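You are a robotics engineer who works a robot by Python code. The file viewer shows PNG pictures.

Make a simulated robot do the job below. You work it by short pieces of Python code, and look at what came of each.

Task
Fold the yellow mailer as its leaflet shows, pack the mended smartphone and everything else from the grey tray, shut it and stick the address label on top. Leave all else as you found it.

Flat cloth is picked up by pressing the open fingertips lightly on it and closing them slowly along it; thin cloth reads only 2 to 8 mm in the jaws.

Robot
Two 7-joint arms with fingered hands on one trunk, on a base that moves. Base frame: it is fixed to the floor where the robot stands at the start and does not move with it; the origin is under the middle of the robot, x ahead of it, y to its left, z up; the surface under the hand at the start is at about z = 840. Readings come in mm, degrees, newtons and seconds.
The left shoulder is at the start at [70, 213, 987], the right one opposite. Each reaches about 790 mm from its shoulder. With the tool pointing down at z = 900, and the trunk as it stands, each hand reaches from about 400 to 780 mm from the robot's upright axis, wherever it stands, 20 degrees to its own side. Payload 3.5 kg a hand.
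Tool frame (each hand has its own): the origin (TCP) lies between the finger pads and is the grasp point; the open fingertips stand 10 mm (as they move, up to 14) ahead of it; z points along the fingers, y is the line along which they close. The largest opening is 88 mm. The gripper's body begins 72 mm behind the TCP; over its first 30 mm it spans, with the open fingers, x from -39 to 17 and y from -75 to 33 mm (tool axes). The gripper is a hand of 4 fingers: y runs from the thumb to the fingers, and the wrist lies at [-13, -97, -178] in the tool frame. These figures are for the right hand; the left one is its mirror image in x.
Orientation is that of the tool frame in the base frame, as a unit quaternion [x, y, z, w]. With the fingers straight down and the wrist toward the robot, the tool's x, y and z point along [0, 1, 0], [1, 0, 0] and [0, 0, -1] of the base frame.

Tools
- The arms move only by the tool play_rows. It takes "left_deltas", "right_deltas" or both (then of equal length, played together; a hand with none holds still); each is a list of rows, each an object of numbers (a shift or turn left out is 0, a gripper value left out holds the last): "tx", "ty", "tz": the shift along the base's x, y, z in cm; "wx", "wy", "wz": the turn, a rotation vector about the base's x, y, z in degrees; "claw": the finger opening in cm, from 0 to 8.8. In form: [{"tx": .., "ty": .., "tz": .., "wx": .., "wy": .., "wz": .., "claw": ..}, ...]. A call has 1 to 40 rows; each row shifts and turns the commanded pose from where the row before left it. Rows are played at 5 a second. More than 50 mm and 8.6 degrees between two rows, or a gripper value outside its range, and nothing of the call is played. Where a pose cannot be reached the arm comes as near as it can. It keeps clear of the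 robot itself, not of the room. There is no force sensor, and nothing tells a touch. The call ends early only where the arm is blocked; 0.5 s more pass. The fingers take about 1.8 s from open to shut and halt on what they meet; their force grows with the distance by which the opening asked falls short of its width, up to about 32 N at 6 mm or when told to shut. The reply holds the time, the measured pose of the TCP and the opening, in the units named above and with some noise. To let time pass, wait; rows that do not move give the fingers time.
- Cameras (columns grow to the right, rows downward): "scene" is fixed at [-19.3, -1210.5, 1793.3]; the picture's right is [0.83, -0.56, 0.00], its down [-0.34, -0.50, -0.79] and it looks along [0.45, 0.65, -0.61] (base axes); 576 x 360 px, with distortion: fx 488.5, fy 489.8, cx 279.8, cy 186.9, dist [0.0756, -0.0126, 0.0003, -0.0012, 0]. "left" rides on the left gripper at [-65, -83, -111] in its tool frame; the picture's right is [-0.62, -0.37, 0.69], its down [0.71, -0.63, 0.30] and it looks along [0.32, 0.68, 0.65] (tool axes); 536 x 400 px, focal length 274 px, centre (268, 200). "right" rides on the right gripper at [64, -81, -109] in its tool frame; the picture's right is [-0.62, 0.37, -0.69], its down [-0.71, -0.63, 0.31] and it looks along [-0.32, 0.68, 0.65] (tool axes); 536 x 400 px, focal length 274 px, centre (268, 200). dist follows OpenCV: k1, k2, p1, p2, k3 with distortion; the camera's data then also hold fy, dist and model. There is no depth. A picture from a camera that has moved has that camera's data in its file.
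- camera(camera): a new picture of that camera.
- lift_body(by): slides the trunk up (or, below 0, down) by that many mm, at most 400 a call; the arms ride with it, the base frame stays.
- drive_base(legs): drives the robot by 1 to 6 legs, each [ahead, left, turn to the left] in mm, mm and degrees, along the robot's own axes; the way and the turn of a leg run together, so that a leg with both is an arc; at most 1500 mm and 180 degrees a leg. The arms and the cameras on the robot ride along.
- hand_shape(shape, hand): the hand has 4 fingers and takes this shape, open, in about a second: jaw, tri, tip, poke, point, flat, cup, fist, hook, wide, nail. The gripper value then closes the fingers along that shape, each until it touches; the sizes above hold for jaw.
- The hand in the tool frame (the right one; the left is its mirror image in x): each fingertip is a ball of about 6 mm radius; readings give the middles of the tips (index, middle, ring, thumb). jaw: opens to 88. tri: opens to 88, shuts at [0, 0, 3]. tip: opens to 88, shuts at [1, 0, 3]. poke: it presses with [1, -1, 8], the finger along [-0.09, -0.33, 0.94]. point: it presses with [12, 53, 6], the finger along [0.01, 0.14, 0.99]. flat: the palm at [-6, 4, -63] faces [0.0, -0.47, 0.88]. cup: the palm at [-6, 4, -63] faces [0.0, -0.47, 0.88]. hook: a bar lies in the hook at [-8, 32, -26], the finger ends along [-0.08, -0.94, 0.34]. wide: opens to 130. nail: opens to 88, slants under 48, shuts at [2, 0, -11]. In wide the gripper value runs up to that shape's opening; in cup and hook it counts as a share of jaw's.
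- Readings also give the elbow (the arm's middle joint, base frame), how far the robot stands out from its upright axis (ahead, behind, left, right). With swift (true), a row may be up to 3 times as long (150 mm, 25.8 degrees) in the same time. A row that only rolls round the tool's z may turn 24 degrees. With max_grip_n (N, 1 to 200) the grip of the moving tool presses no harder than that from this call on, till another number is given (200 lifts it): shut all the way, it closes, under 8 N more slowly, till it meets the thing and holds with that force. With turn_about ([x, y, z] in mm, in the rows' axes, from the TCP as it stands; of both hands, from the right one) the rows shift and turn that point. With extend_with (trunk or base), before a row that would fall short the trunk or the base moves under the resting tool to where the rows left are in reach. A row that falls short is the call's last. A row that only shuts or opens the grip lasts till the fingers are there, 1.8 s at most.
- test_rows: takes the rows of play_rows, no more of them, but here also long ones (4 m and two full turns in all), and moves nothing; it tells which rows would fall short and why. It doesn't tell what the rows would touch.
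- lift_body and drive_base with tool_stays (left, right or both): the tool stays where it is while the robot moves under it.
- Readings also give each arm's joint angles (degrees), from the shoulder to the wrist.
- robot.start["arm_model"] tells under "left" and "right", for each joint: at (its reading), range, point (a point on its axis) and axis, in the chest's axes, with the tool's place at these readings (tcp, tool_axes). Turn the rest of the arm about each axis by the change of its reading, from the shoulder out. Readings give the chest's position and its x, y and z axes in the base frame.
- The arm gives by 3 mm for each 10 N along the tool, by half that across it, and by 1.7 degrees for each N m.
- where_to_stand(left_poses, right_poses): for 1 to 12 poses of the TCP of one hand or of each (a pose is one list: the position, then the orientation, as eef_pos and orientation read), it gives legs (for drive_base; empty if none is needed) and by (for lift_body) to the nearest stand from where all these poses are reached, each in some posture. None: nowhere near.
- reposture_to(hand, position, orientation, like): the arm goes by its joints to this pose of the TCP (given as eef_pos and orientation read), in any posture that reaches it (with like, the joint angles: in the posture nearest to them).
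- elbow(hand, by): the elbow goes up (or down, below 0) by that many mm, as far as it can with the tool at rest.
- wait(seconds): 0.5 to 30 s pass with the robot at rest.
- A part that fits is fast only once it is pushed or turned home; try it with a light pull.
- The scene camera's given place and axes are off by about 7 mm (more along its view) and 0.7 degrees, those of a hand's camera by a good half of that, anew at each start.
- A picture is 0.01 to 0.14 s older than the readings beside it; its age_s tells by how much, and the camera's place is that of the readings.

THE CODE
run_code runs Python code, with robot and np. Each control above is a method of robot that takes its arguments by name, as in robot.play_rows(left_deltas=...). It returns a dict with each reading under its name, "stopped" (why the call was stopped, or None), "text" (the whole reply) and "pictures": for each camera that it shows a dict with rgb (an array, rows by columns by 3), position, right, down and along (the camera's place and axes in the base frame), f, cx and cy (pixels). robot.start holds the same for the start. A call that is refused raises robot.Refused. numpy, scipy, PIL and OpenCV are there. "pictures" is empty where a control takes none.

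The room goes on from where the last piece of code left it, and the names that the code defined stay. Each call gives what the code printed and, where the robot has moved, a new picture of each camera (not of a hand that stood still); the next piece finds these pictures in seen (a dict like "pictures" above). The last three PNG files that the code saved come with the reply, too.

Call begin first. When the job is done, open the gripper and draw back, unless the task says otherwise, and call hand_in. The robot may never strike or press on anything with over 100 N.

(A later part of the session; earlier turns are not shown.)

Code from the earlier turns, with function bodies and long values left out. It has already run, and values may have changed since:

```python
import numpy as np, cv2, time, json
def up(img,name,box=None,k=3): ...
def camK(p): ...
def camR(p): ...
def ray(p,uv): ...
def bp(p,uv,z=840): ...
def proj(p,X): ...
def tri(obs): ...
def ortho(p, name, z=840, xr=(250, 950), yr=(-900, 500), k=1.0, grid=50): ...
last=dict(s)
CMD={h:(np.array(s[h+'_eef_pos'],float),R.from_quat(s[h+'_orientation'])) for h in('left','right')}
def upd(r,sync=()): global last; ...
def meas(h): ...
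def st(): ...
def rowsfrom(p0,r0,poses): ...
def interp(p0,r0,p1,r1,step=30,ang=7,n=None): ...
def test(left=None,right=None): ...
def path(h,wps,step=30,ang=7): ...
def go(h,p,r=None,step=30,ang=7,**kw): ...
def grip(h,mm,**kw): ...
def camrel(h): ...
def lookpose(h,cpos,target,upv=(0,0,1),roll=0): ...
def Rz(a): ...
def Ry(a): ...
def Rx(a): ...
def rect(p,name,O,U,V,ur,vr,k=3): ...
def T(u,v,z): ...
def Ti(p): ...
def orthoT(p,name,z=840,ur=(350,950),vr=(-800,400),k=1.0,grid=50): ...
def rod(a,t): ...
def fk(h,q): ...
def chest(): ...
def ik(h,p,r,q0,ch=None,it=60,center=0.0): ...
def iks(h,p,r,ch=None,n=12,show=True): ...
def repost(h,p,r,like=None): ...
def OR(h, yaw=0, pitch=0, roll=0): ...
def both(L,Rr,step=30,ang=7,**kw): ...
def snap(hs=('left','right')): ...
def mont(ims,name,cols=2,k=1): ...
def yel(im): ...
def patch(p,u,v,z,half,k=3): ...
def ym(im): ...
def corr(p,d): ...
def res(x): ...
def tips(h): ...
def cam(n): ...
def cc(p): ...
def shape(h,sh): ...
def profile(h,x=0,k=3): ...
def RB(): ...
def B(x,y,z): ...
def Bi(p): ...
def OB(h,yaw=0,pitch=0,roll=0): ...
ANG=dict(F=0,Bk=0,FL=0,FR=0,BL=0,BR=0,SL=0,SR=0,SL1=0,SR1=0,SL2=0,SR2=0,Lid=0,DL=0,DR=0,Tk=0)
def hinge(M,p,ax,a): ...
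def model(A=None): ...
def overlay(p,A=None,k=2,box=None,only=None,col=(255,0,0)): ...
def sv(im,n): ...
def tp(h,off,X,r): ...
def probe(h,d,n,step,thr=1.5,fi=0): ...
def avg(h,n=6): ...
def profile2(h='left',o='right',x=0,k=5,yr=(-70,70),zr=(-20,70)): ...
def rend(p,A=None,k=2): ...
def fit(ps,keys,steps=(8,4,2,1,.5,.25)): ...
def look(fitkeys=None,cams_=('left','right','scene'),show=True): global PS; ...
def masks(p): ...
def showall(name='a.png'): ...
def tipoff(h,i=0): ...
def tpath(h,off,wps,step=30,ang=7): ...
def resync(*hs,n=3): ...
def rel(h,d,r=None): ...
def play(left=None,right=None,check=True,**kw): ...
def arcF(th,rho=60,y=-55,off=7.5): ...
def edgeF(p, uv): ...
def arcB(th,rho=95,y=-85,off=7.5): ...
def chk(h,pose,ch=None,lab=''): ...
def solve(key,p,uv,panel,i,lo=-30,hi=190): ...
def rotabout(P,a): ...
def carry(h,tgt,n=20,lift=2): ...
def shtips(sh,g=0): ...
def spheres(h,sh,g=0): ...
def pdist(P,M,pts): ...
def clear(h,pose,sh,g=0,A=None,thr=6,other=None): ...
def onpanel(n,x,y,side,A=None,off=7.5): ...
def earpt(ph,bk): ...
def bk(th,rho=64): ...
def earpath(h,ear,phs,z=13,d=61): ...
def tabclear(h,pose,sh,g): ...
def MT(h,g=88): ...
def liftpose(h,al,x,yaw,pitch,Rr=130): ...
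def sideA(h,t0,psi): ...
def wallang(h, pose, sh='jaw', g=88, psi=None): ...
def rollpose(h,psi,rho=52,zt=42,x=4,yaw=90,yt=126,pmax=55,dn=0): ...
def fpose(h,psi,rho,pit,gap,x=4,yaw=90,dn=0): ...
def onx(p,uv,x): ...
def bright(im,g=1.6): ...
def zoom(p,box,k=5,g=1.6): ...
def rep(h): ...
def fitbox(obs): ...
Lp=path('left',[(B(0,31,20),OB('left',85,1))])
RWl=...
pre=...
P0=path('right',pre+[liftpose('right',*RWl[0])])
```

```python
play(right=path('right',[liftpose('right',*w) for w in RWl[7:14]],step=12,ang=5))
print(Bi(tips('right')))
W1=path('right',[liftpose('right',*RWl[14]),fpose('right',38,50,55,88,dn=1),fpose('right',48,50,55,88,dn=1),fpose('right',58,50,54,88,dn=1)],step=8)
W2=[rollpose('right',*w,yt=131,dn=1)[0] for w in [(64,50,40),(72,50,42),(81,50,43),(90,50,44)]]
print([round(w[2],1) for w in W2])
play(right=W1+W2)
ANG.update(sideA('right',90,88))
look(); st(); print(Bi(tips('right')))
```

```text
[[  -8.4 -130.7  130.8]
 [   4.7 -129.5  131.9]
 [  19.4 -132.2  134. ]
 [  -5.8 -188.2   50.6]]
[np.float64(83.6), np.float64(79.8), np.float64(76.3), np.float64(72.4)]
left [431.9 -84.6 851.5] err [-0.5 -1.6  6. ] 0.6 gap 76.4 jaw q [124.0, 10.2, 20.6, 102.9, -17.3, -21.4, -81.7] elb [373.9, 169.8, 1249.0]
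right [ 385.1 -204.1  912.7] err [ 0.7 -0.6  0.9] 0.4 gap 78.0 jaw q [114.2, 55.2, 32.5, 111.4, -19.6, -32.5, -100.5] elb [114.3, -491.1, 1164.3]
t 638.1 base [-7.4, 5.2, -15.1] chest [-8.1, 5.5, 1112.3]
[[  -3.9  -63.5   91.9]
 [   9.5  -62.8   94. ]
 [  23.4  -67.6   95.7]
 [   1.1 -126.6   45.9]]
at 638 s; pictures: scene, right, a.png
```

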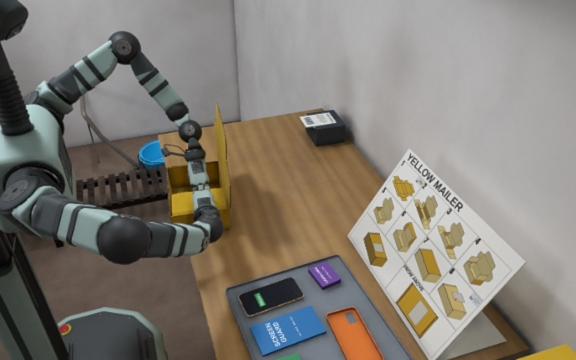

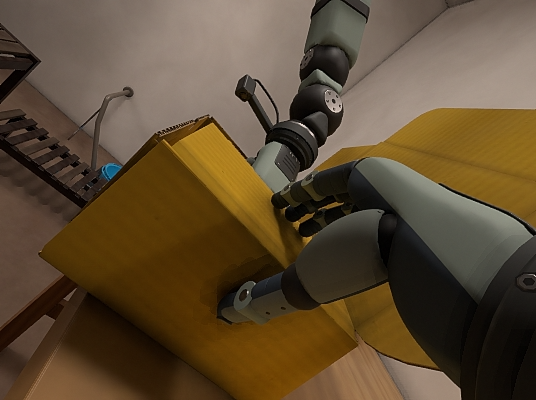

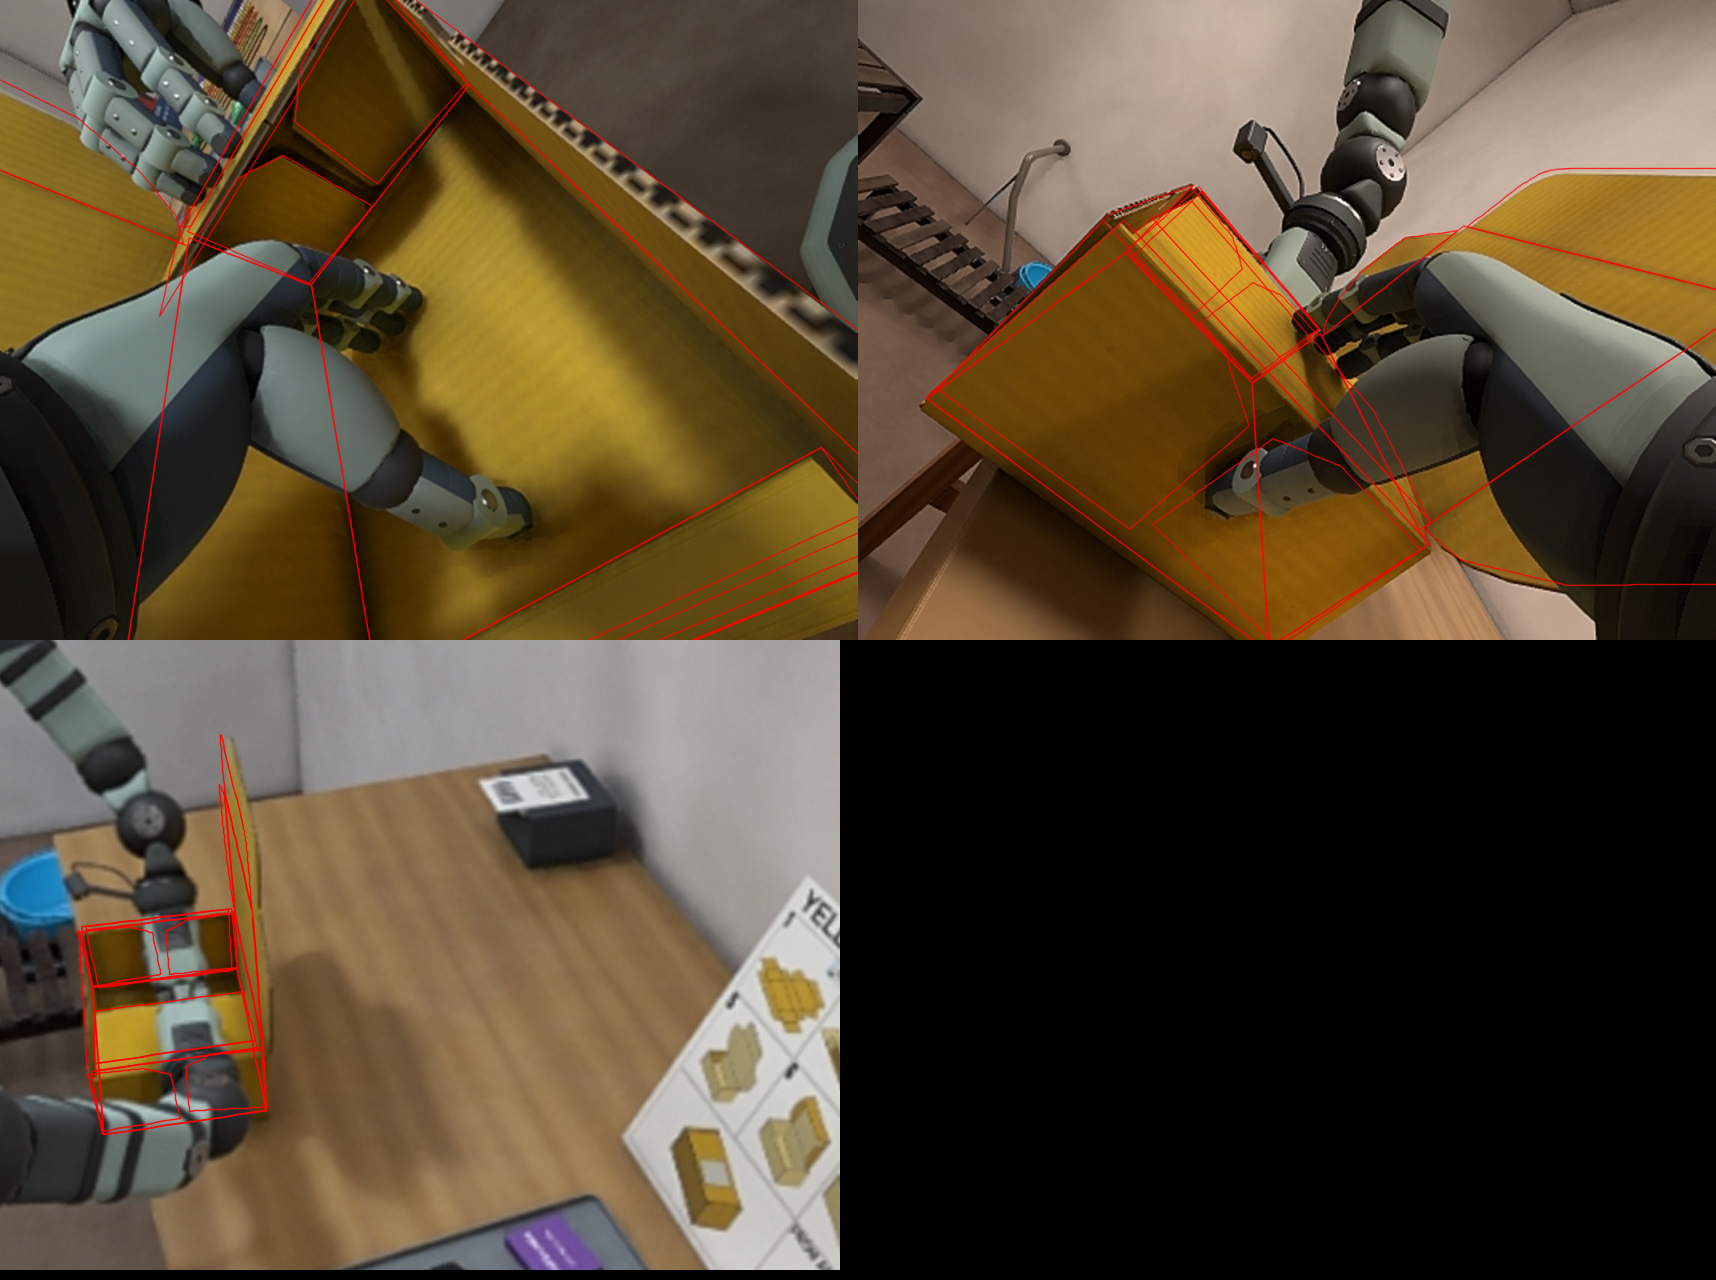

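```python
W=[rollpose('right',*w,yt=yt)[0] for w,yt in zip([(98,51,46),(106,51,48),(114,51,49),(122,51,49),(130,51,48),(138,50,47),(146,49,46),(153,48,45)],[130,129.5,129,128.5,128,128,128,128])]
print([round(w[2],1) for w in W])
play(right=W)
ANG.update(sideA('right',90,153))
look(); rep('right')
```

```text
[np.float64(67.4), np.float64(62.5), np.float64(57.9), np.float64(53.5), np.float64(48.9), np.float64(43.8), np.float64(38.4), np.float64(33.4)]
right [   1.1 -104.3   48.4] err [1.1 0.9 1.7] gap 75.4 [ -64.3  -62.5  -67.3 -141.6]
at 642 s; pictures: scene, right, a.png
```

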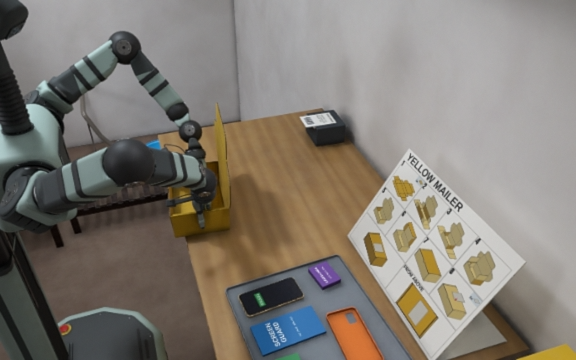

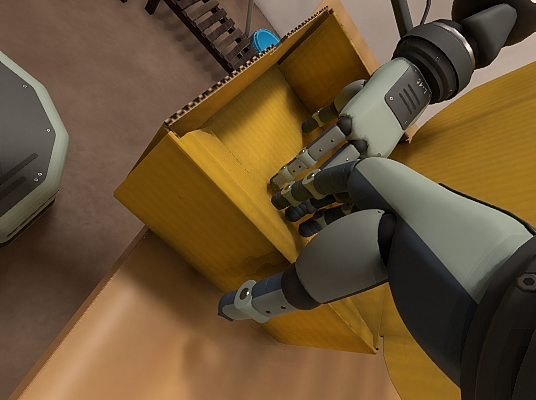

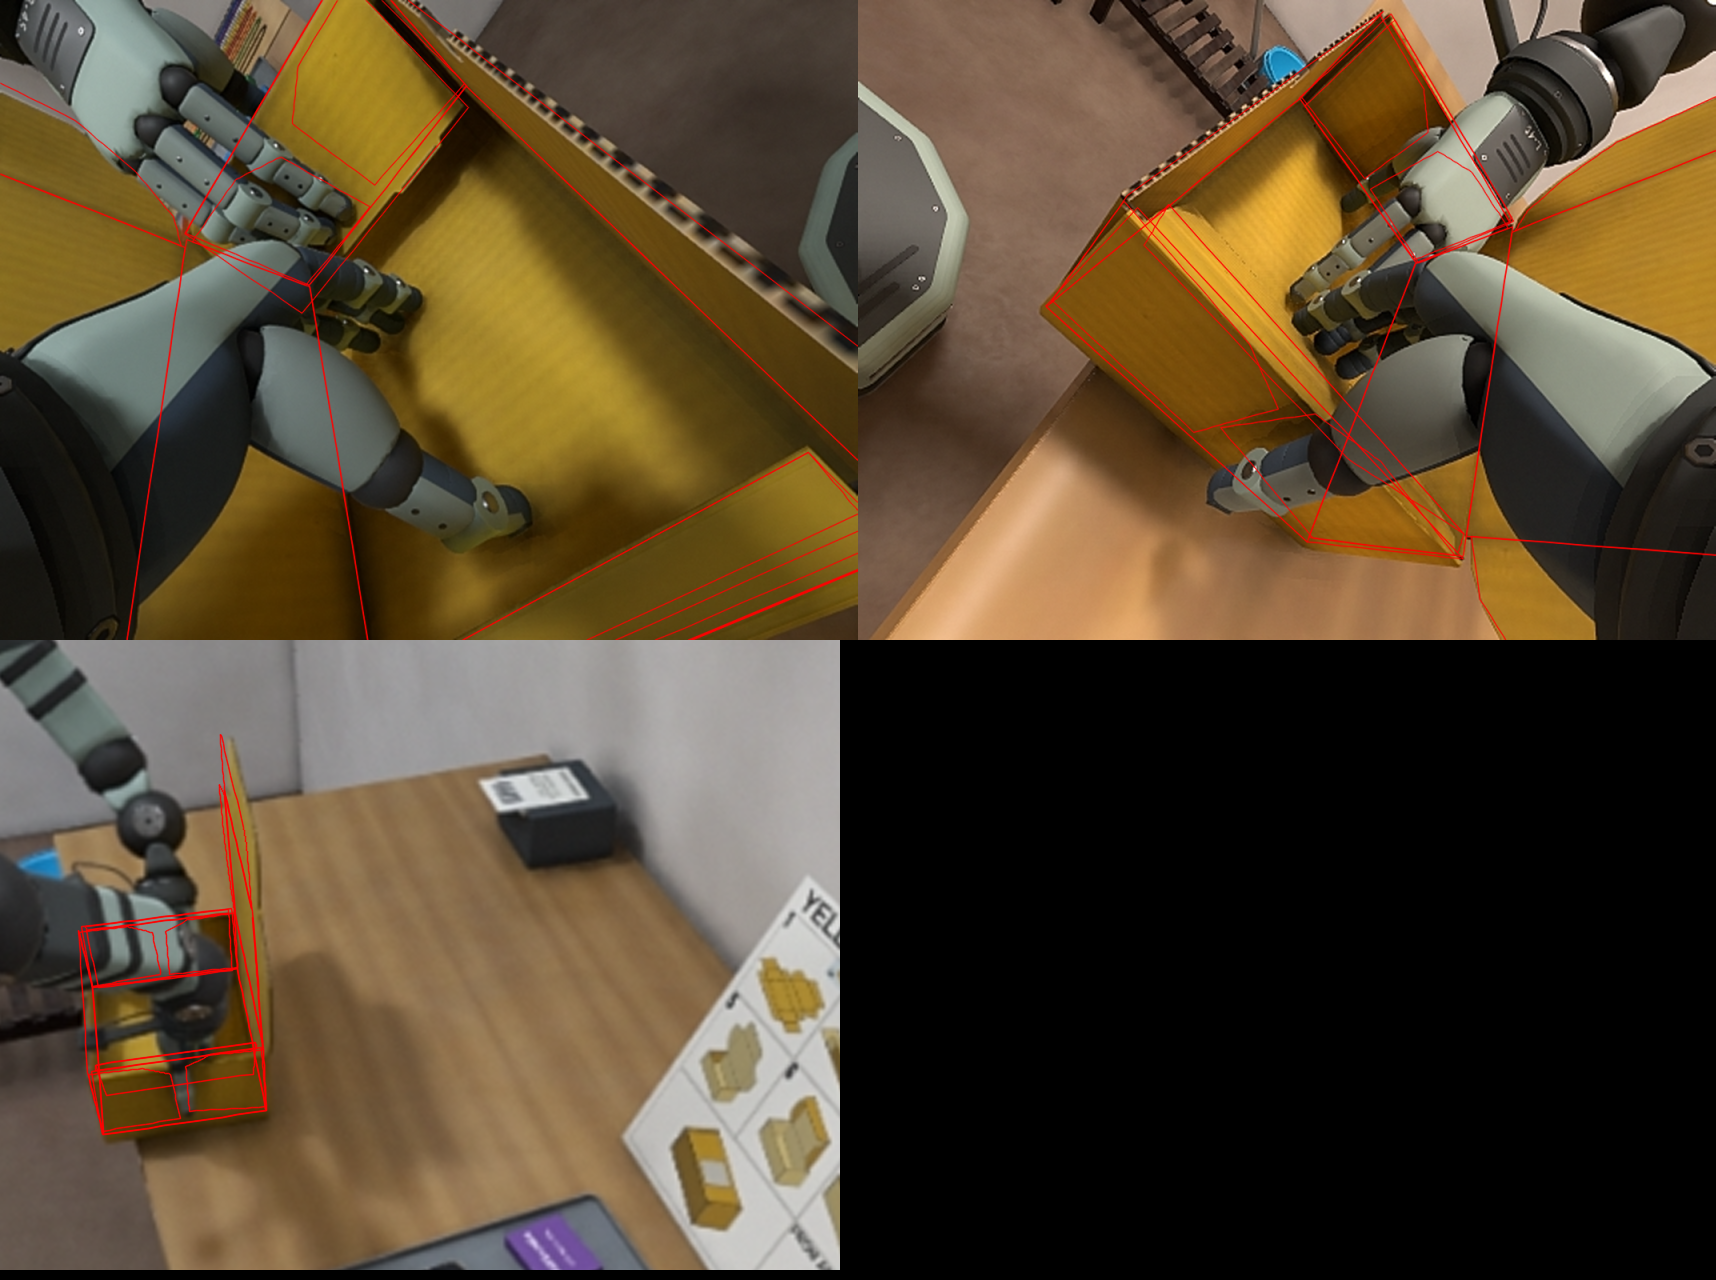

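```python
grip('right',30,max_grip_n=200); rep('right'); print(last['text'][-600:])
look()
```

```text
right [   1.1 -104.7   48.1] err [1.1 0.4 1.4] gap 75.5 [ -64.8  -62.9  -67.7 -142.1]
orientation: [0.189, 0.982, -0.027, -0.008]
right_finger_gap: 75.5
right_shape: jaw
right_fingertips: [[4.7, 40.2, 3.8], [-8.6, 42.1, 4.0], [-22.9, 37.1, 0.0], [0.1, -37.2, 4.0]]
right_joint angles: [131.2, 31.5, 30.4, 114.3, 9.6, -21.8, -88.5]
right_elbow: [171.3, -411.1, 1262.2]
right joints allow a turn about the tool's z of: [200.0, -110.0]
trunk travel left (down, up): [-673.0, 167.0]
robot x, y, heading: [-7.5, 5.1, -15.1]
stands out: [506.0, 265.0, 315.0, 429.0]
chest position: [-7.6, 5.0, 1112.1]
chest axes: [[0.9663, -0.2572, -0.0005], [0.2572, 0.9663, 0.0003], [0.0004, -0.0004, 1.0]]
at 650 s; pictures: scene, a.png
```

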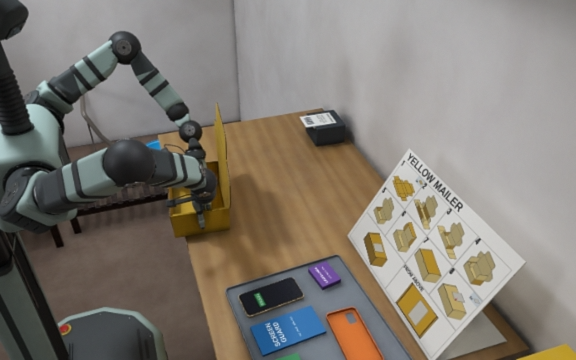

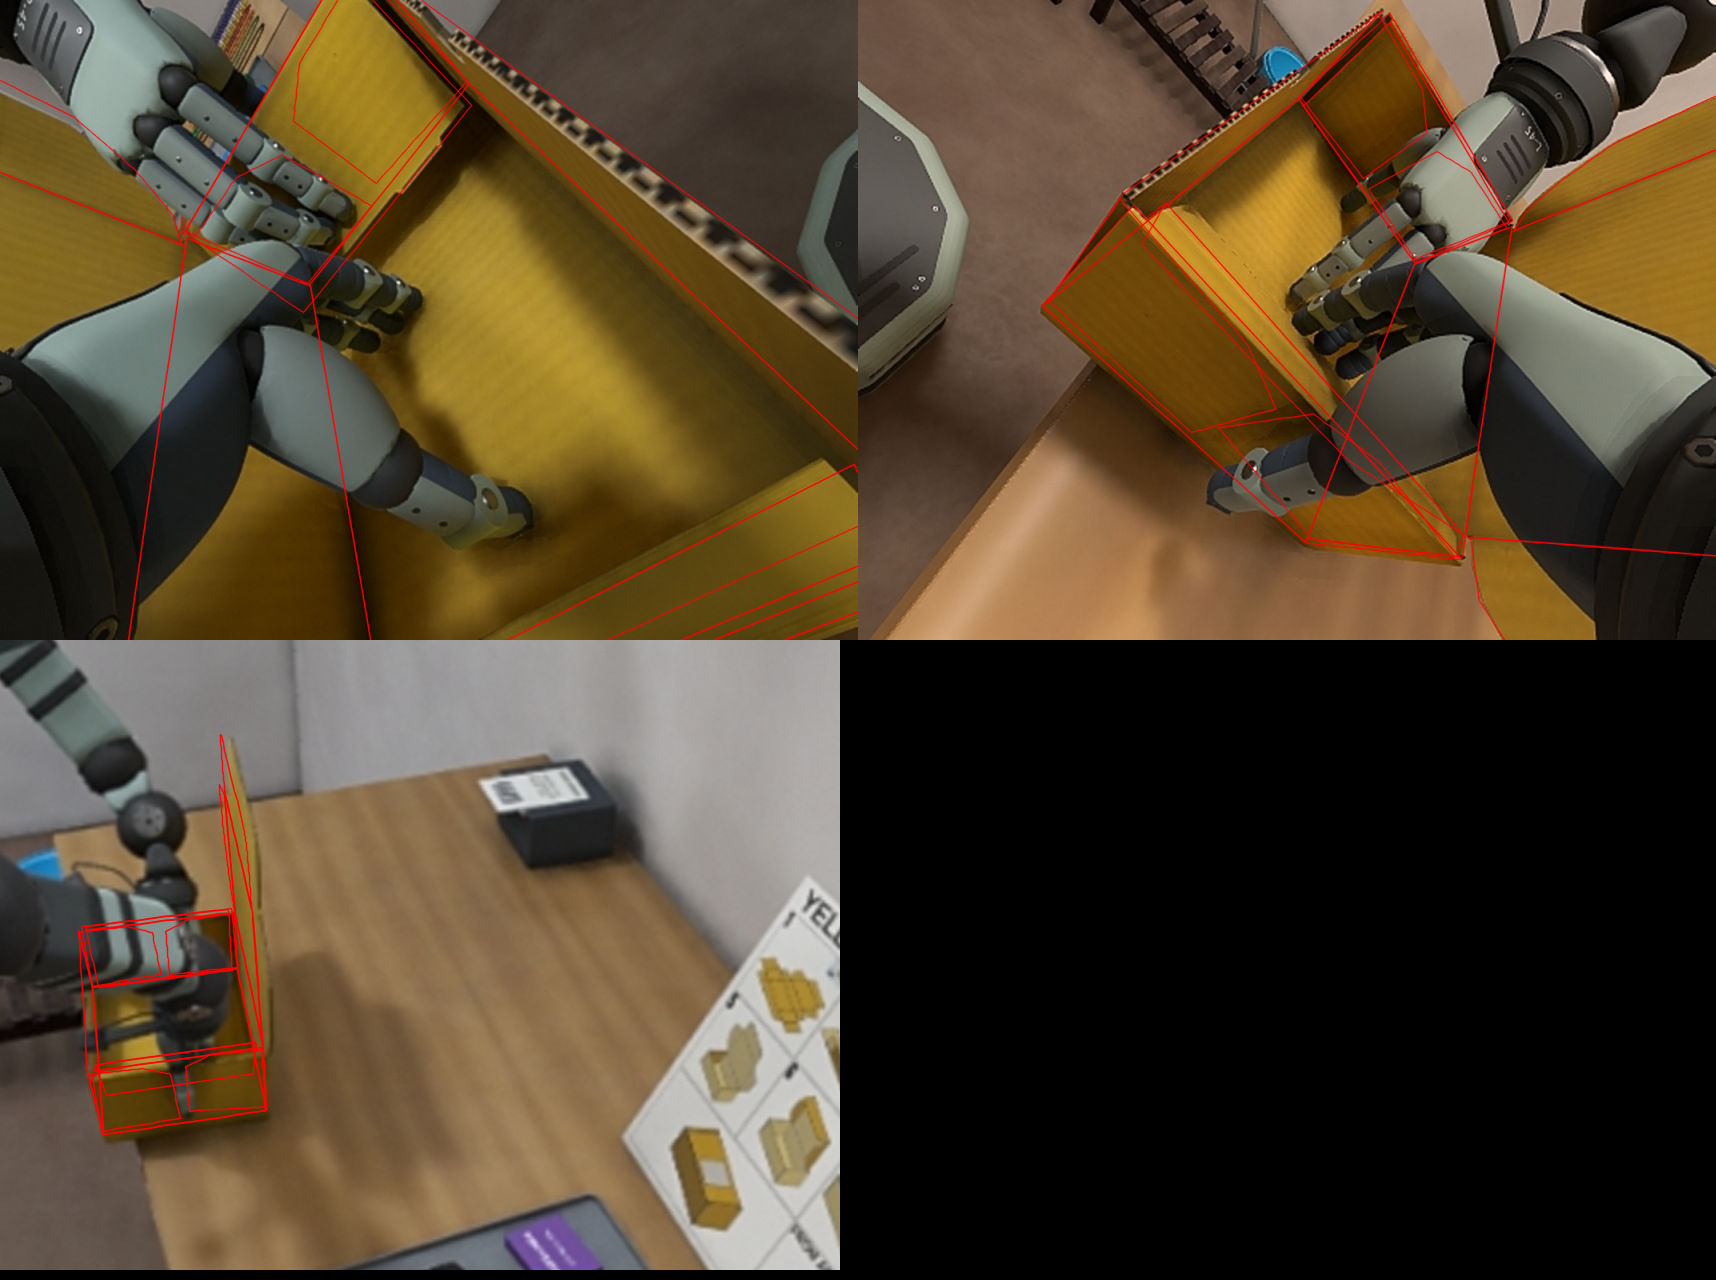

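```python
grip('right',86); rep('right')
p,r=CMD['right'][:2]
play(right=[(p,r,g) for g in (76,66,56,46,38,33,33)]); rep('right')
look()
```

```text
right [   0.7 -106.3   46.9] err [ 0.7 -1.1  0.2] gap 79.8 [ -57.7  -58.2  -56.8 -154.4]
right [   0.6 -106.8   46.6] err [ 0.6 -1.7 -0.1] gap 34.6 [ -84.3  -82.   -84.5 -127.2]
at 663 s; pictures: scene, right, a.png
```

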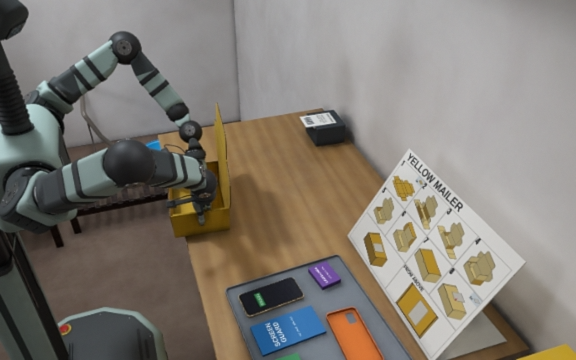

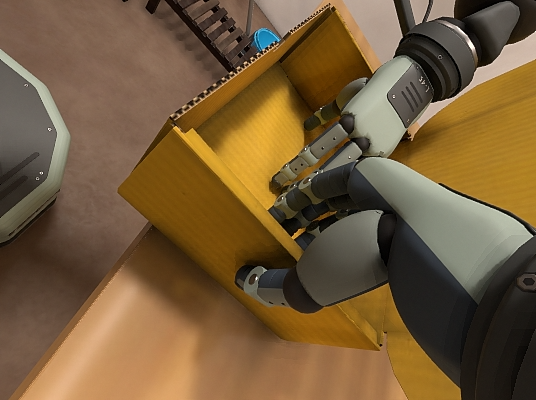

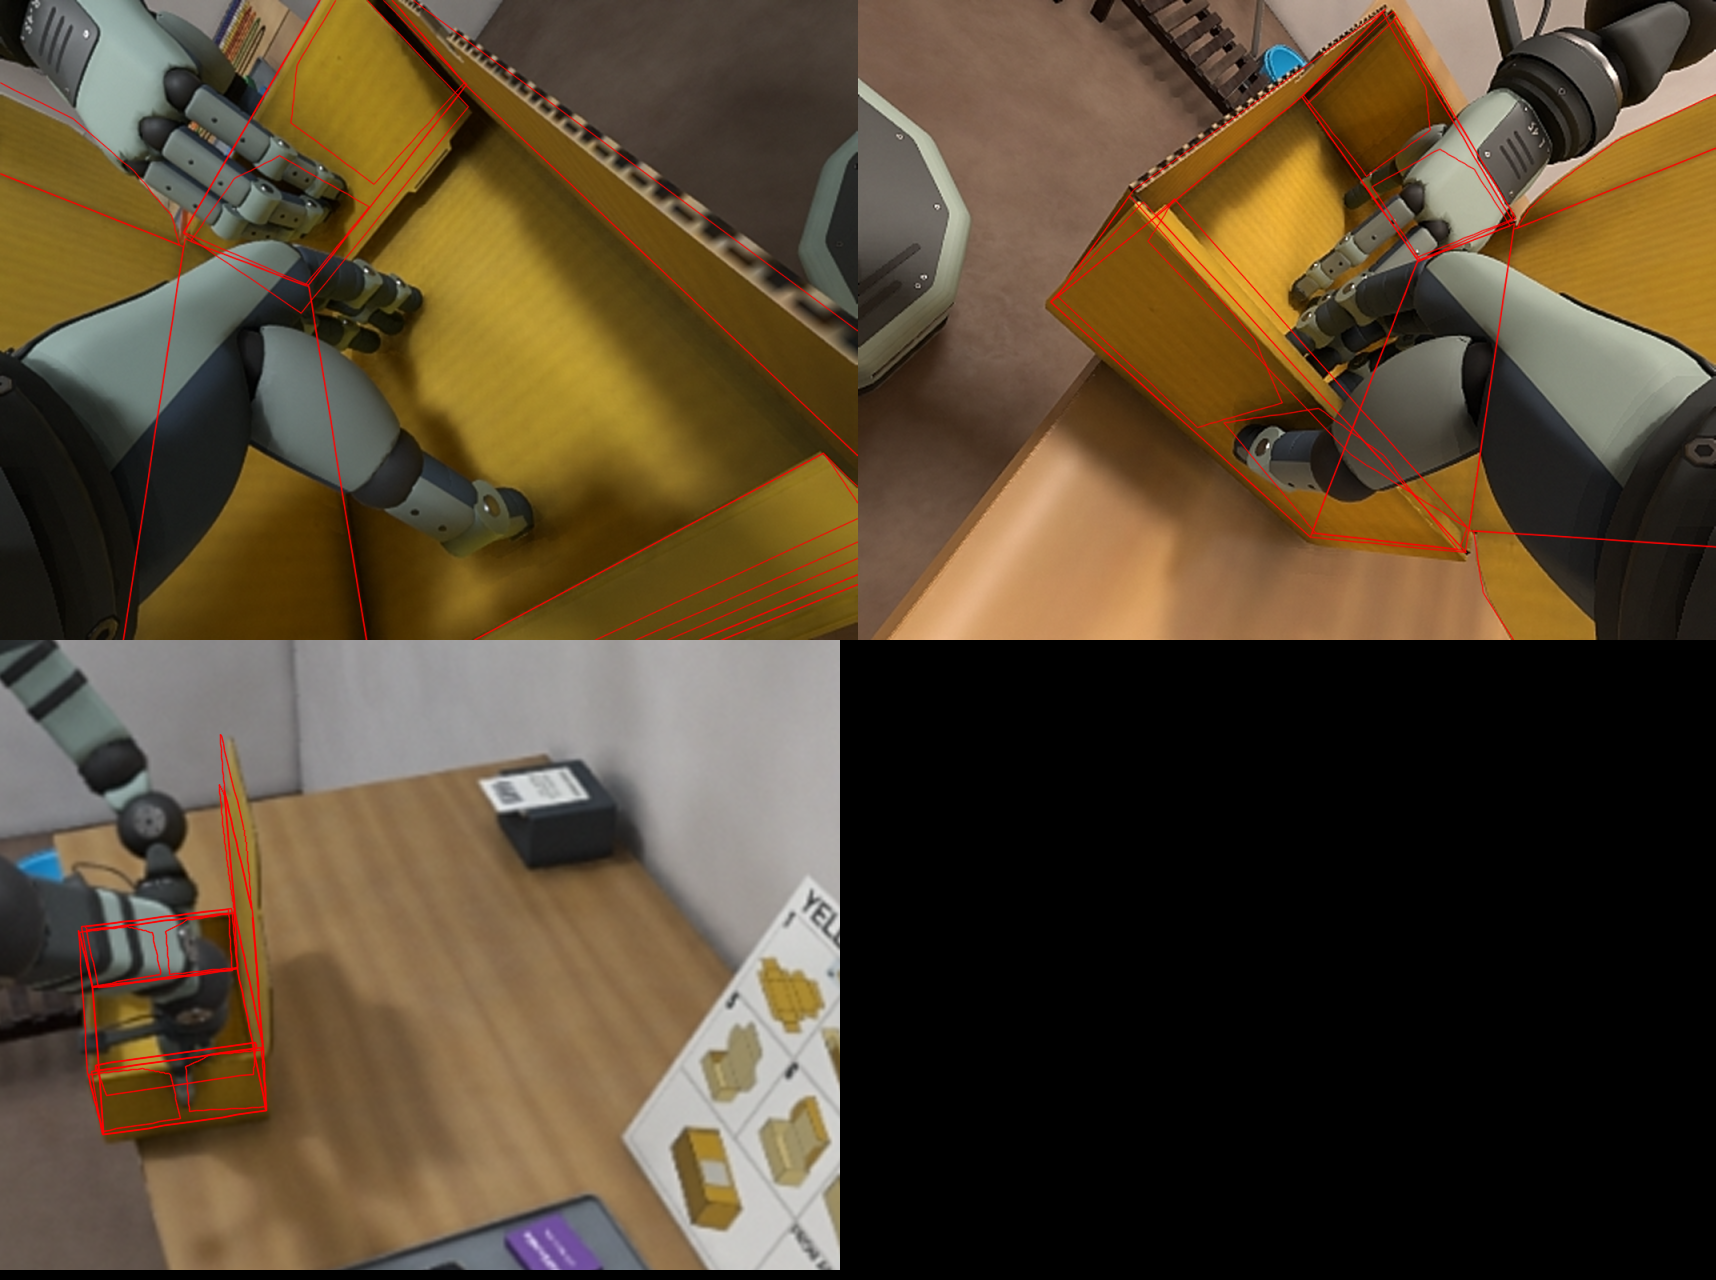

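```python
print(Bi(CMD['right'][0]))
W=[(B(0,-y,z),OB('right',90,pt),g) for y,z,pt,g in[(107.5,46.5,3,28),(109.5,46.5,2,23.5),(111.5,47.5,1,19),(113,49,0,14.5),(114.5,50.5,0,10),(114.5,51,0,10)]]
play(right=W); rep('right')
z0=zoom(cam('left'),(170,10,320,180))
sv(z0,'b.png')
```

```text
[  -0.  -105.1   46.7]
right [   0.4 -115.7   48.6] err [ 0.4 -1.2 -2.4] gap 17.2 [-100.5  -99.  -100.8 -126. ]
at 666 s; pictures: scene, right, b.png
```

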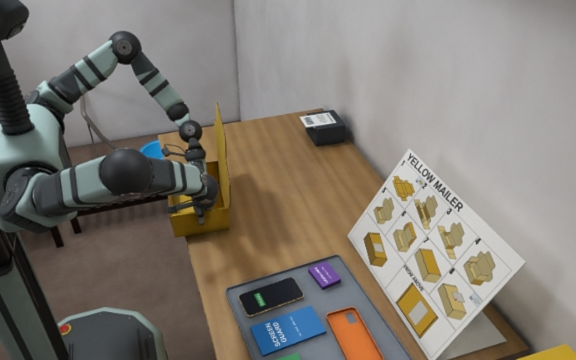

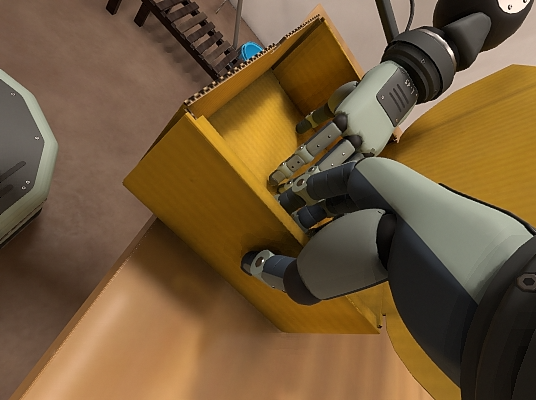

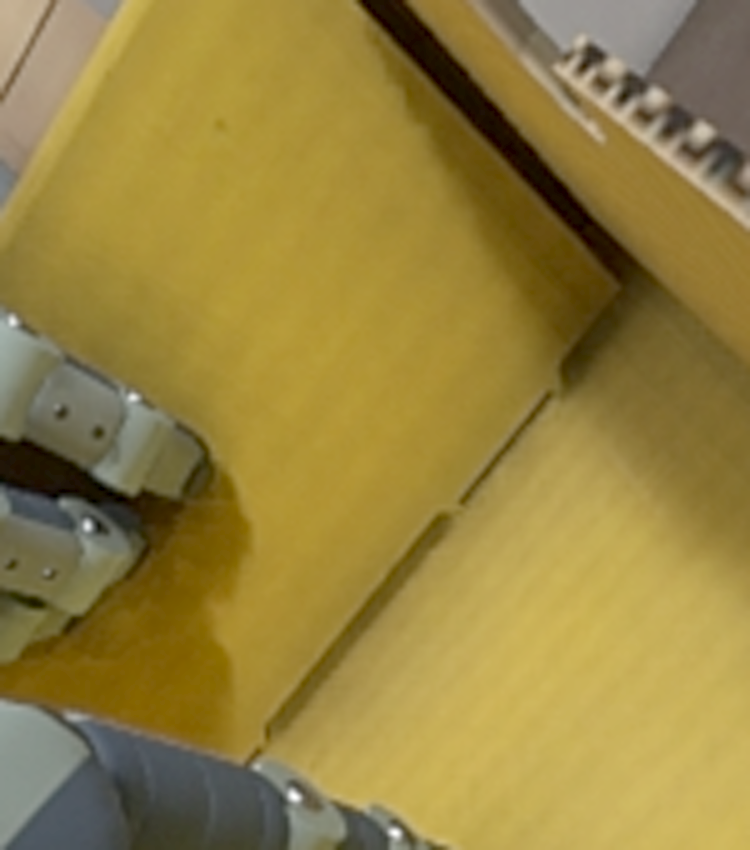

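```python
for i in range(2):
    play(right=[(CMD['right'][0],CMD['right'][1],10)]*2); rep('right')
if last['right_finger_gap']>14:
    play(right=[(rel('right',[0,0.7,1])[0],CMD['right'][1],5)]*3); rep('right')
sv(zoom(cam('left'),(170,10,320,180)),'b.png')
```

```text
right [   1.5 -114.9   48.7] err [ 1.5 -0.4 -2.3] gap 16.7 [-100.5  -99.8 -100.  -125.5]
right [   1.7 -115.    48.9] err [ 1.7 -0.5 -2.1] gap 16.5 [ -99.6 -100.  -101.7 -125.5]
right [  -0.4 -114.5   48.6] err [-0.4 -0.7 -3.4] gap 16.6 [-100.3  -99.4 -101.1 -126.6]
at 670 s; pictures: scene, b.png
```

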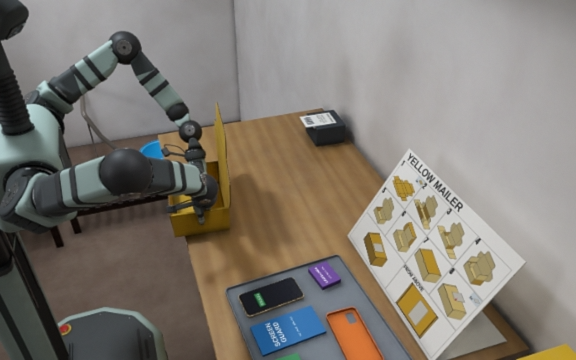

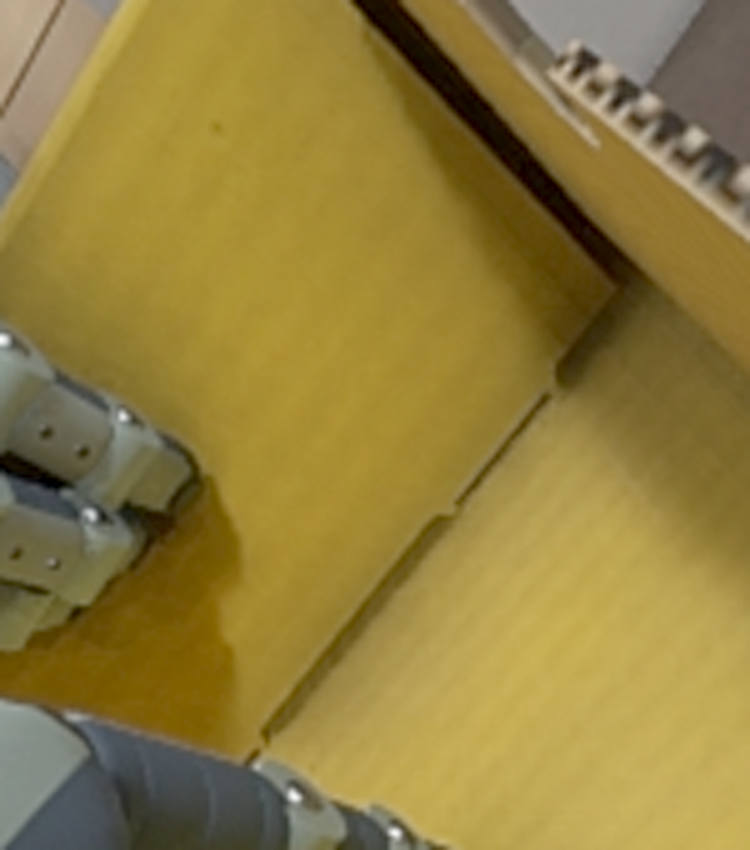

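```python
for d in ([0,0,2],[0,-0.5,1.5]):
    play(right=[(rel('right',d)[0],CMD['right'][1])]*2); rep('right')
    if last['right_finger_gap']<13: break
sv(zoom(cam('left'),(170,10,320,180)),'b.png')
```

```text
right [   0.6 -115.7   50.6] err [ 0.6 -1.9 -3.4] gap 11.8 [-103.8 -104.  -103.9 -125.8]
at 673 s; pictures: scene, right, b.png
```

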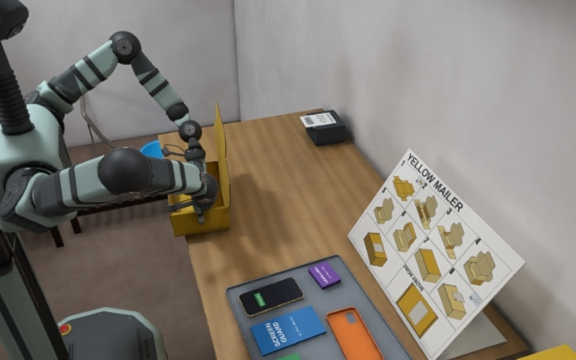

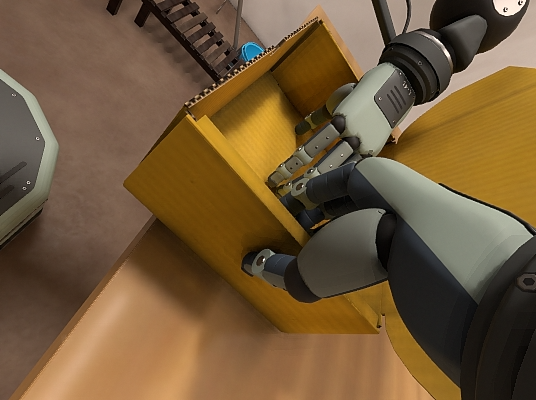

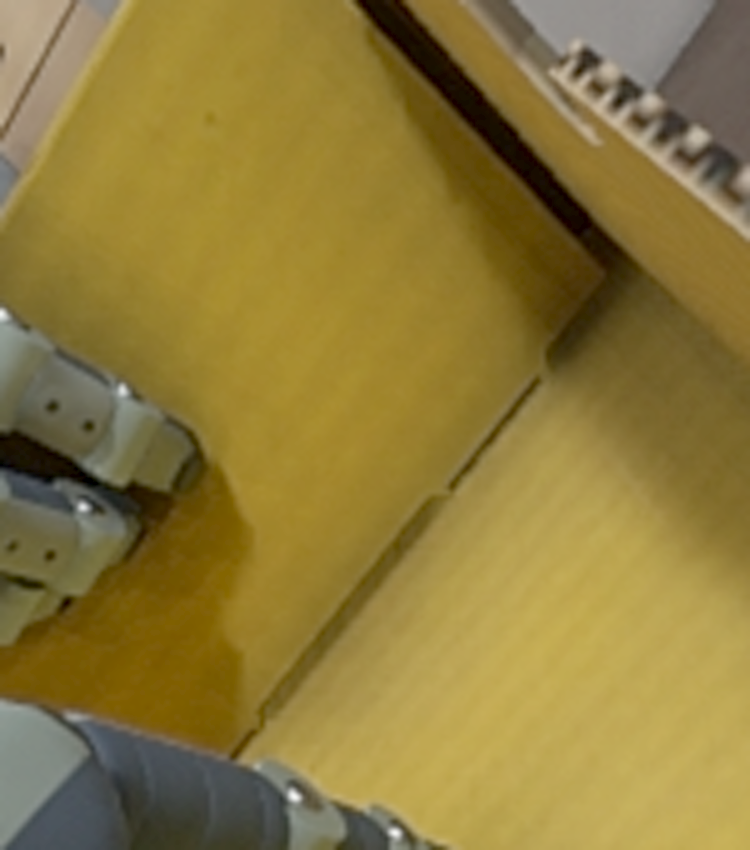

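```python
grip('right',0); rep('right')
z0=zoom(cam('left'),(170,10,320,180))
if last['right_finger_gap']>7:
    play(right=[(rel('right',[0,0,1.5])[0],CMD['right'][1])]*2); rep('right')
z1=zoom(cam('left'),(170,10,320,180))
mont([z0,z1],'b.png')
```

```text
right [   0.4 -114.8   51.6] err [ 0.4 -1.  -2.4] gap 4.5 [-106.6 -106.9 -105.4 -122.2]
at 676 s; pictures: scene, right, b.png
```

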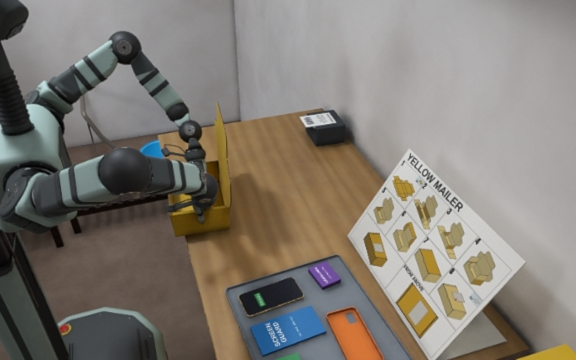

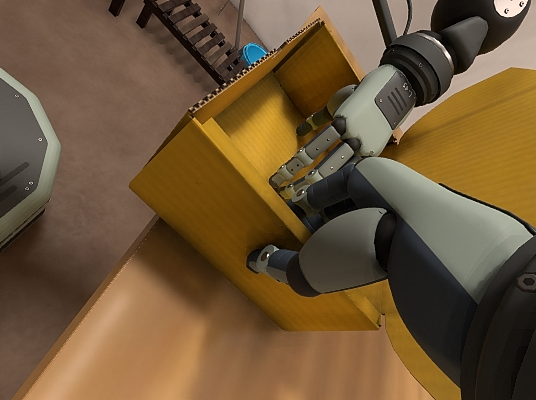

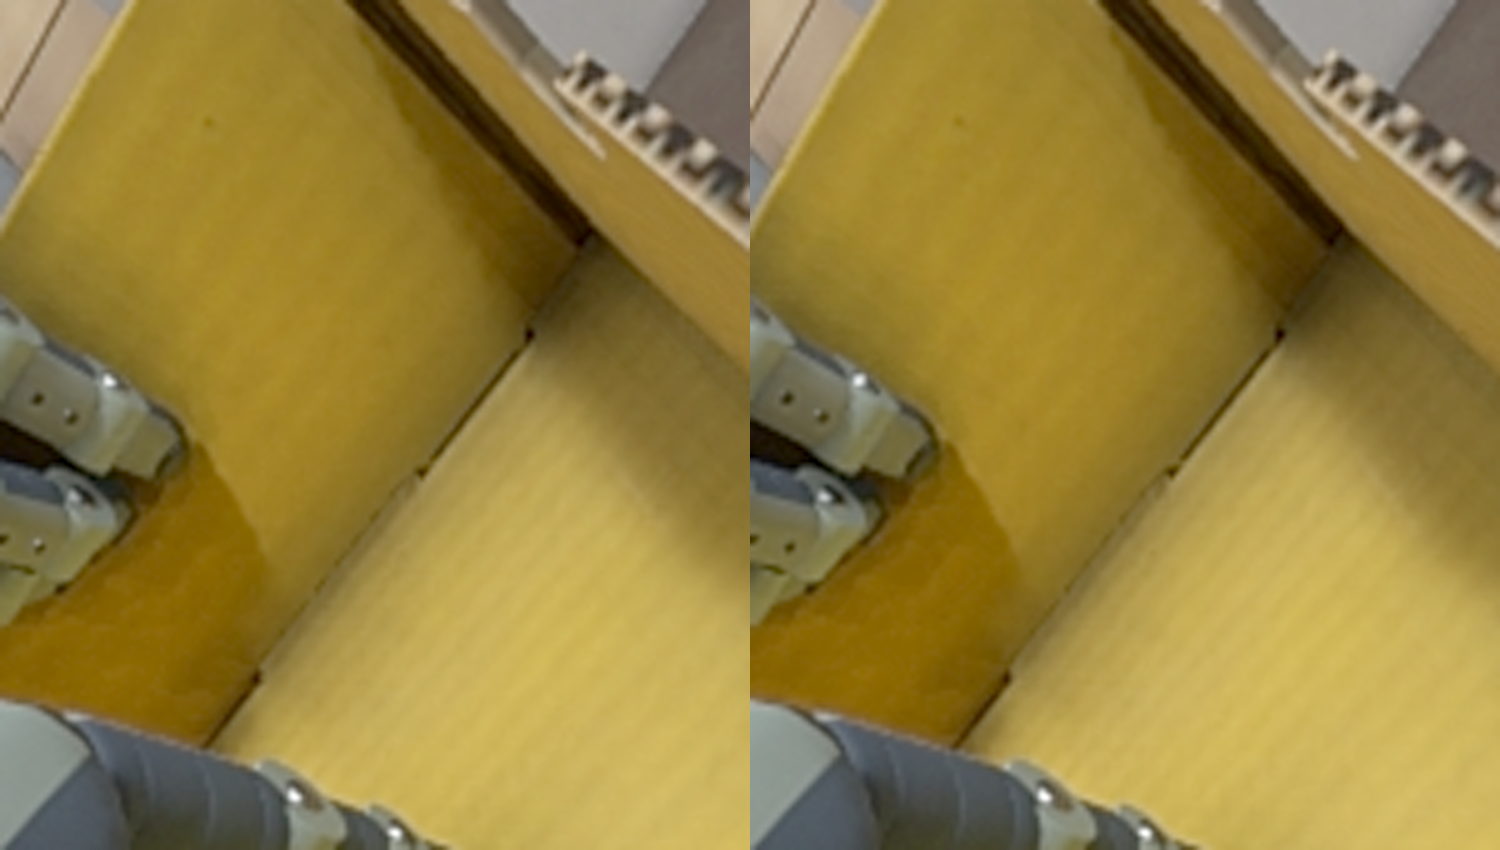

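```python
for dz in(-4,-4):
    play(right=[(rel('right',[0,0,dz])[0],CMD['right'][1])]*2); rep('right')
z0=zoom(cam('left'),(170,10,320,180))
play(right=[(rel('right',[0,0,3])[0],CMD['right'][1])])
grip('right',35); upd(robot.wait(seconds=1.0))
ANG.update(sideA('right',90,180)); ANG['FR']=90;ANG['BR']=90
look(); rep('right')
mont([z0,zoom(PS['left'],(170,10,320,180))],'b.png')
```

```text
right [   0.  -115.6   48.6] err [ 0.  -1.8 -1.4] gap 4.0 [-108.  -107.6 -107.3 -123.5]
right [  -0.6 -115.1   50.3] err [-0.6 -1.3  4.3] gap 4.0 [-107.9 -106.9 -107.5 -123. ]
right [  -0.  -113.9   48.5] err [-0.  -0.1 -0.5] gap 35.6 [ -90.6  -90.4  -89.8 -136.9]
at 683 s; pictures: scene, right, a.png, b.png
```

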